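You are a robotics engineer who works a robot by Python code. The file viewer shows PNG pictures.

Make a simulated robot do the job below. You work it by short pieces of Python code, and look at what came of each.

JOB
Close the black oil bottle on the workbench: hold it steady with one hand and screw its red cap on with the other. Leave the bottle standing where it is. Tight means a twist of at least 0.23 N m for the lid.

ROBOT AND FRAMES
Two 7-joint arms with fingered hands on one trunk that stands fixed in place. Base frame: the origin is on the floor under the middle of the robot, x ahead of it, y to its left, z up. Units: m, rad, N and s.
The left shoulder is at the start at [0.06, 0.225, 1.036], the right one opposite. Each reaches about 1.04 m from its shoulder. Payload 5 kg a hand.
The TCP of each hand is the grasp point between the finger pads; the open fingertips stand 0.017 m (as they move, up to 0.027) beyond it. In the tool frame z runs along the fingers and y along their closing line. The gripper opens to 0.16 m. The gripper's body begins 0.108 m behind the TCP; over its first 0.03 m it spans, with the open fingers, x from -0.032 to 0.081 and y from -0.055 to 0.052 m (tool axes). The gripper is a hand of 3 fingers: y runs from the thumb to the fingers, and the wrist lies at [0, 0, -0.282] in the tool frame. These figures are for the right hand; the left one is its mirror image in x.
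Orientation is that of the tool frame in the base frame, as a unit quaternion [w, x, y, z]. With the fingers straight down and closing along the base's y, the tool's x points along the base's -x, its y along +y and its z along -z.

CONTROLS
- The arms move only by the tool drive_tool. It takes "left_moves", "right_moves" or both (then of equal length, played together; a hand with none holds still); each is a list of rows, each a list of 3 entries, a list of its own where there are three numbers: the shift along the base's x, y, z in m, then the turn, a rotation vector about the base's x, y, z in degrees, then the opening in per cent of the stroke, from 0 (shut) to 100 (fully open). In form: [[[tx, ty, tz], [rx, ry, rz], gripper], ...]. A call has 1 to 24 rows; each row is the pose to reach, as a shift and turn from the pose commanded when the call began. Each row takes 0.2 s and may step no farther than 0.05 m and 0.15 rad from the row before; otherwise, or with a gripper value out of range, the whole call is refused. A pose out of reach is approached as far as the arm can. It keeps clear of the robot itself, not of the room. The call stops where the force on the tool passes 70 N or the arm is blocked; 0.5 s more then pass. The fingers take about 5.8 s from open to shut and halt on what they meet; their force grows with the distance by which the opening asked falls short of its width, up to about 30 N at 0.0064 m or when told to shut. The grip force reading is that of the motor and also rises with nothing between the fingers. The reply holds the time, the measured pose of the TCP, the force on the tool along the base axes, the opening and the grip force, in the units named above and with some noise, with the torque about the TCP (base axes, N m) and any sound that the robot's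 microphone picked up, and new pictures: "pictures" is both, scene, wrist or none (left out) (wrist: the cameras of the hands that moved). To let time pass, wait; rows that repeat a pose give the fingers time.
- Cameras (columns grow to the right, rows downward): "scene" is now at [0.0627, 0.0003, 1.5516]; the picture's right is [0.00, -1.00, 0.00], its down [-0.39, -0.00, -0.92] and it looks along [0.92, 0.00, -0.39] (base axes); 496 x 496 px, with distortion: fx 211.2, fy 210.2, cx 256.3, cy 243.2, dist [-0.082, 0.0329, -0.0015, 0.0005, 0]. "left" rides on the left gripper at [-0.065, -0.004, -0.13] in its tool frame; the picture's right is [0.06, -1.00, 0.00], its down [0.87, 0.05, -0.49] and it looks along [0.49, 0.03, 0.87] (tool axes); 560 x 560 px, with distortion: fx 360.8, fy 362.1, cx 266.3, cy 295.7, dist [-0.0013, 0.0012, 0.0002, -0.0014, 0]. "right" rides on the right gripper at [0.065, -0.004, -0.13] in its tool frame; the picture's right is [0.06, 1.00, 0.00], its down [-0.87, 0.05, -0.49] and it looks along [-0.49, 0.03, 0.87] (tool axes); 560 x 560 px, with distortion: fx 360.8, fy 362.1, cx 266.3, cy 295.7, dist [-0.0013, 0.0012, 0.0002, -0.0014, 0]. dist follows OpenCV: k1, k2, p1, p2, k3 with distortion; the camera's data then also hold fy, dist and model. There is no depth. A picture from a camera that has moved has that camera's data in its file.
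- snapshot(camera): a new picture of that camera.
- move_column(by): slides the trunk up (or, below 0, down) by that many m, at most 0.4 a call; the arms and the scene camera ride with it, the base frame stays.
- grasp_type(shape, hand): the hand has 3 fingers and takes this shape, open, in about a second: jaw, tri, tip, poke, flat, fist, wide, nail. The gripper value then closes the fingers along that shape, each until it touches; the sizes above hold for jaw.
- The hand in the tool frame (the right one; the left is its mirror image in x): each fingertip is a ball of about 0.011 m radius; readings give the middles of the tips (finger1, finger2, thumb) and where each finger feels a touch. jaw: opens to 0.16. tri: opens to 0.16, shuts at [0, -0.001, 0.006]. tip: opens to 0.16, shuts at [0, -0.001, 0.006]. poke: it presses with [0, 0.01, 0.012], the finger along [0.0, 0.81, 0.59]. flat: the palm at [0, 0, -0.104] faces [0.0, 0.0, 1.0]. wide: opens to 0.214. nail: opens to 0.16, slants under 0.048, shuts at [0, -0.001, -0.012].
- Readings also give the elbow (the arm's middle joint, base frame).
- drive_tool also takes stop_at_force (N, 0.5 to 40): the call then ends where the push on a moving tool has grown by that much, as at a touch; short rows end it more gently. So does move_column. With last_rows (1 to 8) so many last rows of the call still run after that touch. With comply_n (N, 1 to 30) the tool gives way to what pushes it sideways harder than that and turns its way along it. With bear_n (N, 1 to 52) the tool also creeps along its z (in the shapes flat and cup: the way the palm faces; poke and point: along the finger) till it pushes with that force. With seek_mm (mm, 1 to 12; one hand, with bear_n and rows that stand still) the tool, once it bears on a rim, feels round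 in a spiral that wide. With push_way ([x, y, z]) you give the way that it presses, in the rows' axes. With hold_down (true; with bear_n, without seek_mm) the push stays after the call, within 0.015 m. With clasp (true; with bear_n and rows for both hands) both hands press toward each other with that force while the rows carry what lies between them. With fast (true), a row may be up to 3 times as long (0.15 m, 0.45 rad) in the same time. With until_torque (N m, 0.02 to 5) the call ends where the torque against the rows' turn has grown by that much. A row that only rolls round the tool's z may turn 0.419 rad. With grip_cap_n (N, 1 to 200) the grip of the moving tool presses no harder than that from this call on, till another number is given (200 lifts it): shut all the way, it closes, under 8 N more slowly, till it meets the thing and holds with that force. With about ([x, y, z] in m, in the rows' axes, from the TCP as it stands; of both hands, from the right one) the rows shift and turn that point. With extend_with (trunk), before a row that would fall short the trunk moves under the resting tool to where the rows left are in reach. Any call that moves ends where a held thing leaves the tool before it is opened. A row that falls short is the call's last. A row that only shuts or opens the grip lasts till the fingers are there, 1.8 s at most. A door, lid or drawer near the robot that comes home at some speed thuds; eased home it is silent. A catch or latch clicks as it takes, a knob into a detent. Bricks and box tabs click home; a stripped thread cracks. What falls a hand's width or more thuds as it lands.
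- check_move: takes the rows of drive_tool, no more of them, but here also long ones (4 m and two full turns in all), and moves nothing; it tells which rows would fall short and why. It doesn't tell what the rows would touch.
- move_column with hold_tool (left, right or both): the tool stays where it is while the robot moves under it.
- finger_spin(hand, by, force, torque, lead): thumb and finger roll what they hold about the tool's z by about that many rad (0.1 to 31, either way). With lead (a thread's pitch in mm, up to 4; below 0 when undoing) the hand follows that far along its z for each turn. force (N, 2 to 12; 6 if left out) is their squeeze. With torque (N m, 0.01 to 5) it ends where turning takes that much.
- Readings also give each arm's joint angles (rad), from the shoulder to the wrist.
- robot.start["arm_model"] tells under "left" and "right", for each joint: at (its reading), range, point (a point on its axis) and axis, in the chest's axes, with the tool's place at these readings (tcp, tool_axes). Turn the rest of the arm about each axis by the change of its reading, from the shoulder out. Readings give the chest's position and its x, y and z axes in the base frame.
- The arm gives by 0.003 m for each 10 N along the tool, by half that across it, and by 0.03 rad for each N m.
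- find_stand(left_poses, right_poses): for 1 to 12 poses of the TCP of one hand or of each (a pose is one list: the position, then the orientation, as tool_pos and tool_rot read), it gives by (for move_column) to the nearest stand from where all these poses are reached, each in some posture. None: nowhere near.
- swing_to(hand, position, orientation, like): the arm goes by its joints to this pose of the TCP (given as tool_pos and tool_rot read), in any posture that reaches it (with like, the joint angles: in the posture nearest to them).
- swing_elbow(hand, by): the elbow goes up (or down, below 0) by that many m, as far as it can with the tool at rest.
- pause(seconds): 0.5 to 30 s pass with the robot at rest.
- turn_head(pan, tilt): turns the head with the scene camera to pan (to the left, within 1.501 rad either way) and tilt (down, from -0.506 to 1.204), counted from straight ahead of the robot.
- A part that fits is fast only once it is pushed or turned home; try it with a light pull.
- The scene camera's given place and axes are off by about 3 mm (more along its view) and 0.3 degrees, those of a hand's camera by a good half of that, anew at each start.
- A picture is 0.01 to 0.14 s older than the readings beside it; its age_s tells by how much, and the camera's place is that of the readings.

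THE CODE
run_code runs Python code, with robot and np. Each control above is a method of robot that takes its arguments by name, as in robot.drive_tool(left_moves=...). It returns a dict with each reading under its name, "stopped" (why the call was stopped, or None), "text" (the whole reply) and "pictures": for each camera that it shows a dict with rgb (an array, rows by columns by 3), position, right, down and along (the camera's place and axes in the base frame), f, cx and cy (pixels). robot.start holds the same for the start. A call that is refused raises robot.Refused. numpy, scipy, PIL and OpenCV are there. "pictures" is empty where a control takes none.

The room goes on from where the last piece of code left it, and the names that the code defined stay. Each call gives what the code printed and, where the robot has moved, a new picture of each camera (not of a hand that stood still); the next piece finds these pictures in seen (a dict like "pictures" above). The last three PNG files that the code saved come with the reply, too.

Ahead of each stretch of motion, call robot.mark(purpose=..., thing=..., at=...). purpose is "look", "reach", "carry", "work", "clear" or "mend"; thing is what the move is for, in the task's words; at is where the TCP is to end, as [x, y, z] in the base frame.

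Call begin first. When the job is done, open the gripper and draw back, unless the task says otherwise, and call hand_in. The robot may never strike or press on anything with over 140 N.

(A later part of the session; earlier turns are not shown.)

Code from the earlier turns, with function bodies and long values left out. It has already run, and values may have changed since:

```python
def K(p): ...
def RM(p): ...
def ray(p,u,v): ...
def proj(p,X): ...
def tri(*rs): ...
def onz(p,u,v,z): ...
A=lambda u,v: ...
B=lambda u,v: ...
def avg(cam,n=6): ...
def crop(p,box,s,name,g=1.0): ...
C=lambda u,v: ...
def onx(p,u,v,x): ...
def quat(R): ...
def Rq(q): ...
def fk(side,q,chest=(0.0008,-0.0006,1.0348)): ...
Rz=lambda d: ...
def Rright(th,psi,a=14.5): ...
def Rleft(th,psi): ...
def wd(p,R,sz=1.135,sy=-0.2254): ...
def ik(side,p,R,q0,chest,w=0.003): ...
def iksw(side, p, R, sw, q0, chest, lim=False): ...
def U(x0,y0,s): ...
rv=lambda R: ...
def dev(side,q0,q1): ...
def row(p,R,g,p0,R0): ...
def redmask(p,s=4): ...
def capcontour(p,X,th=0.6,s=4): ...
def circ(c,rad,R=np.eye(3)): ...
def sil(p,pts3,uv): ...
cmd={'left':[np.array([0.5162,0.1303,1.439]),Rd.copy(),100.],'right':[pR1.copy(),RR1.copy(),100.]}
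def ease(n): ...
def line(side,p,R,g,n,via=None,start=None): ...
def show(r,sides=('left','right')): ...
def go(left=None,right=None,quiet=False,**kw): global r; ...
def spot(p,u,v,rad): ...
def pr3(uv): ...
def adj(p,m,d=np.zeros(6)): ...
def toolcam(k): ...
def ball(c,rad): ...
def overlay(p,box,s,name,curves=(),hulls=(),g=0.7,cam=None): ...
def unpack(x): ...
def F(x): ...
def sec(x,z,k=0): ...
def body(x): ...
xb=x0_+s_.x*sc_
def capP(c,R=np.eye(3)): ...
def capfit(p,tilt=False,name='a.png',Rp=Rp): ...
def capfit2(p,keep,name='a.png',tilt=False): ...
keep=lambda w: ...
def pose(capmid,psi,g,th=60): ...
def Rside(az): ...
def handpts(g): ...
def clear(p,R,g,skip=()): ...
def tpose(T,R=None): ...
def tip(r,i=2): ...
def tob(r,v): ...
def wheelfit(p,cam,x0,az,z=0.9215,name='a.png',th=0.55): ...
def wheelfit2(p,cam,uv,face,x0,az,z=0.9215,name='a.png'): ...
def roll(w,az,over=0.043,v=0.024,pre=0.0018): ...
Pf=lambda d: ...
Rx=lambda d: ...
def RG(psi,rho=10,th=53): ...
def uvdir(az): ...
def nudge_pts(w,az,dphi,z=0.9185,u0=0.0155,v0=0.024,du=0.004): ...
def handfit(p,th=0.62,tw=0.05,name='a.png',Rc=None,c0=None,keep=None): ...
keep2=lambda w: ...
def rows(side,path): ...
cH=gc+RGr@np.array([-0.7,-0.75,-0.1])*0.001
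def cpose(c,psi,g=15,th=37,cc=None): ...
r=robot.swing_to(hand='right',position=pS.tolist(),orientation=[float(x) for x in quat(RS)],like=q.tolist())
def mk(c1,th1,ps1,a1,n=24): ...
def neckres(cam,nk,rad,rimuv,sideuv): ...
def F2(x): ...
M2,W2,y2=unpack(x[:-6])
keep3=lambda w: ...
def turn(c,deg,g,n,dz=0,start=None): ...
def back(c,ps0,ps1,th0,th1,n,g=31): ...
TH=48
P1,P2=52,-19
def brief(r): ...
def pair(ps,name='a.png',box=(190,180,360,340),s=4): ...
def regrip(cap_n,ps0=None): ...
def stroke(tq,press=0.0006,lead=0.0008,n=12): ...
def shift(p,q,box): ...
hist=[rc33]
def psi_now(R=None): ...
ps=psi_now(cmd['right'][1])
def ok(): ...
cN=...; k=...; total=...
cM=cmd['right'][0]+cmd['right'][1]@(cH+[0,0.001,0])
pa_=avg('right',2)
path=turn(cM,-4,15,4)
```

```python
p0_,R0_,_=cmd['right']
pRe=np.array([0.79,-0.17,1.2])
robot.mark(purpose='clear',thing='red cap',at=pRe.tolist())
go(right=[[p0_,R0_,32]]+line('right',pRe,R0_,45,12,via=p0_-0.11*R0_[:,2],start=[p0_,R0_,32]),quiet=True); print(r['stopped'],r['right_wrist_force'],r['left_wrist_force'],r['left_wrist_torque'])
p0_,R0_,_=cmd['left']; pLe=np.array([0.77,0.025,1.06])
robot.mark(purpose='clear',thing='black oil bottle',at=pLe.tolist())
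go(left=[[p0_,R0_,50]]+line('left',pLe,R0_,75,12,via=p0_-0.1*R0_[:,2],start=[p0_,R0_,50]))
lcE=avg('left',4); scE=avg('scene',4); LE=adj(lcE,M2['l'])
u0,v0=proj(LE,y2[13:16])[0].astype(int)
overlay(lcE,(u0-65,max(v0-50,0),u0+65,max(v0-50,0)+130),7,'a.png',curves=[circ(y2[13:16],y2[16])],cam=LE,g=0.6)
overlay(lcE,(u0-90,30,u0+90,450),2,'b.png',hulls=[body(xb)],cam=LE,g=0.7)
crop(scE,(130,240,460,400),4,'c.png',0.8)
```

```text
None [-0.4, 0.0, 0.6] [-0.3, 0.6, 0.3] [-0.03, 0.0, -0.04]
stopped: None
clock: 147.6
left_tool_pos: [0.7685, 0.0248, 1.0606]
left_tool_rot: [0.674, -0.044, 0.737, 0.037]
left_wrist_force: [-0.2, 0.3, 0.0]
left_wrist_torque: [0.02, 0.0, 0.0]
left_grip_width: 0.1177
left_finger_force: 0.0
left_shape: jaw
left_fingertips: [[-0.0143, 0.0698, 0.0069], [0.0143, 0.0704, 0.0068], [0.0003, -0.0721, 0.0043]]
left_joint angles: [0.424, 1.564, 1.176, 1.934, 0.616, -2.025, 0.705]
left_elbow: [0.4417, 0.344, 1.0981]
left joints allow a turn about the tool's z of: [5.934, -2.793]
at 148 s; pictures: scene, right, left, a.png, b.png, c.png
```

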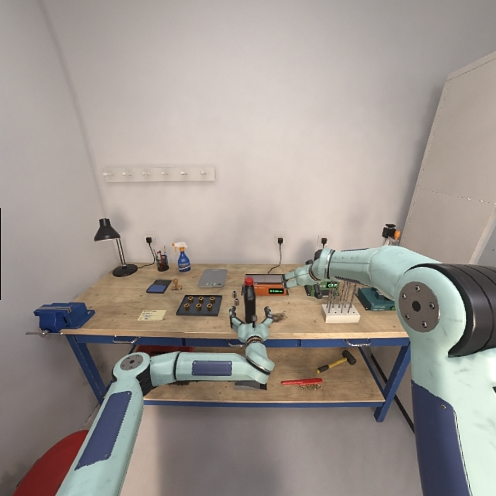

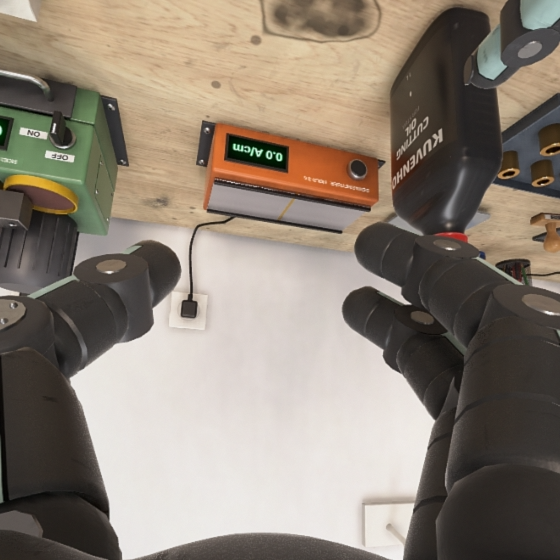

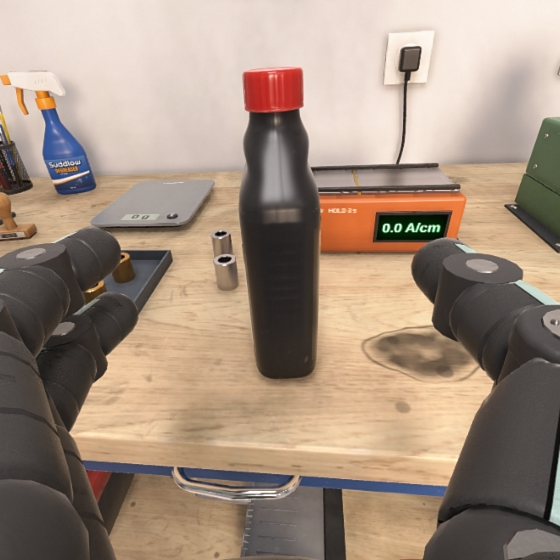

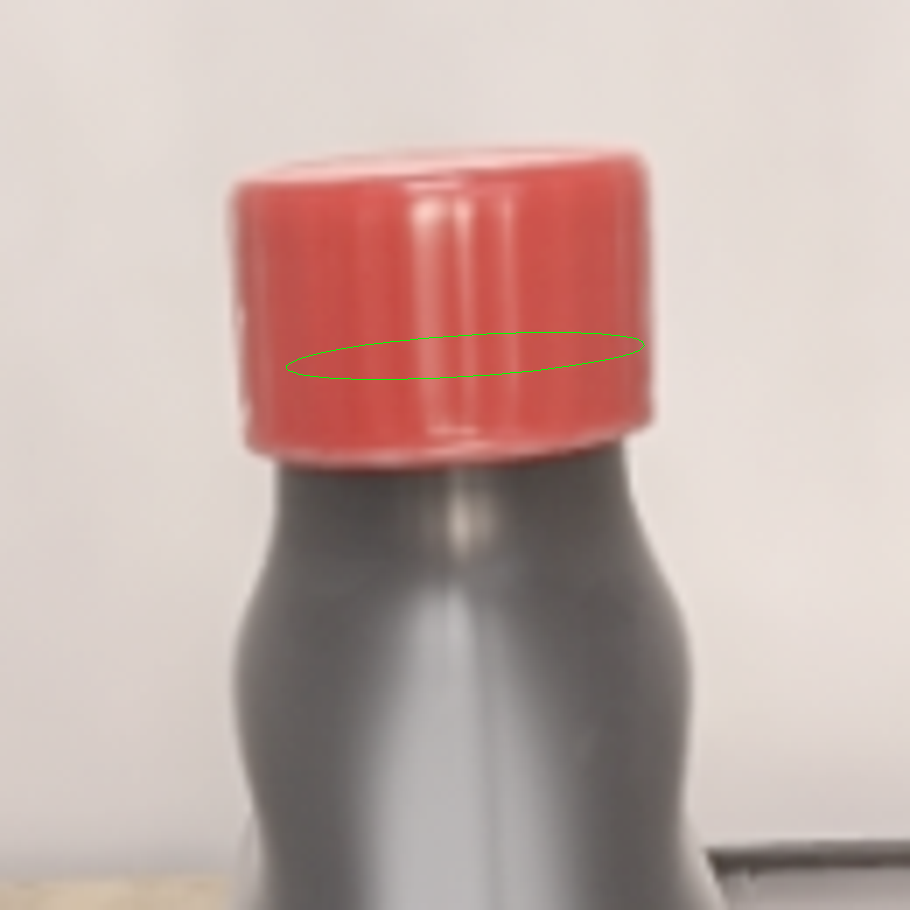

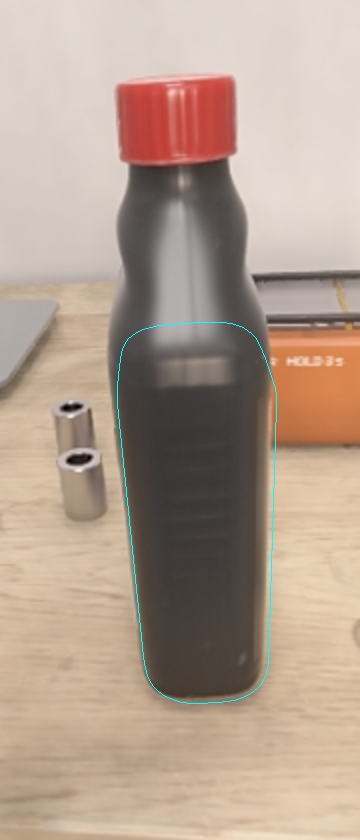

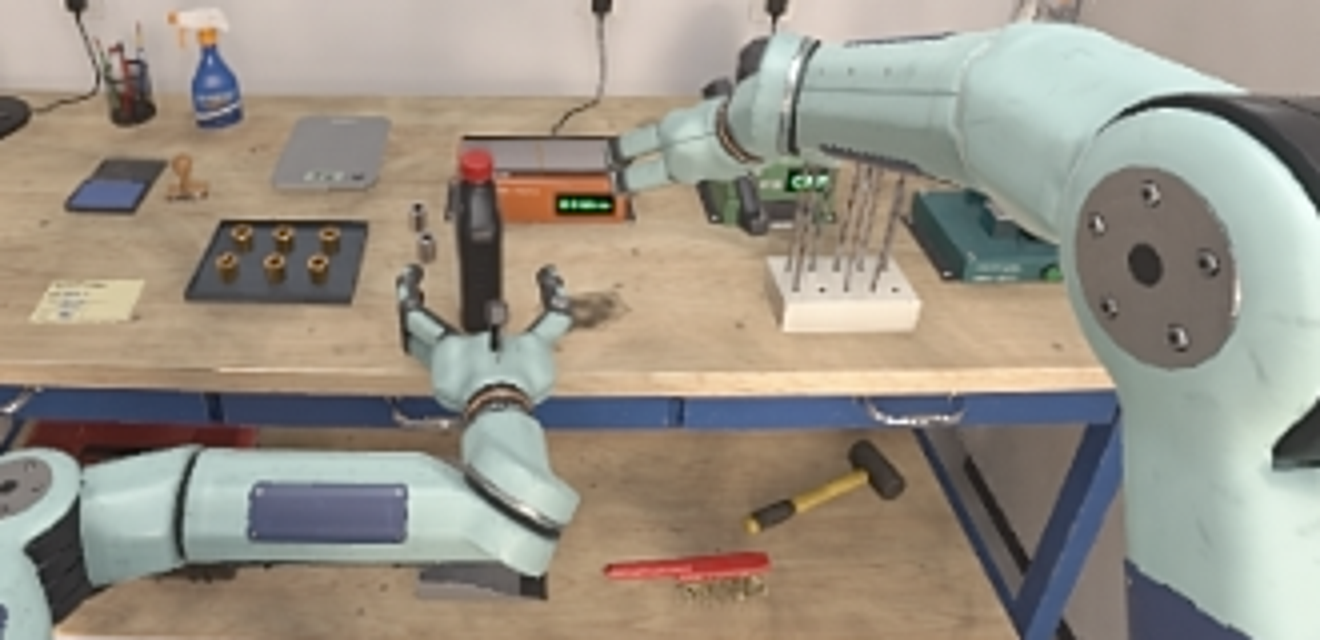

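Request:
hand_in()

```text
Handed in.
```

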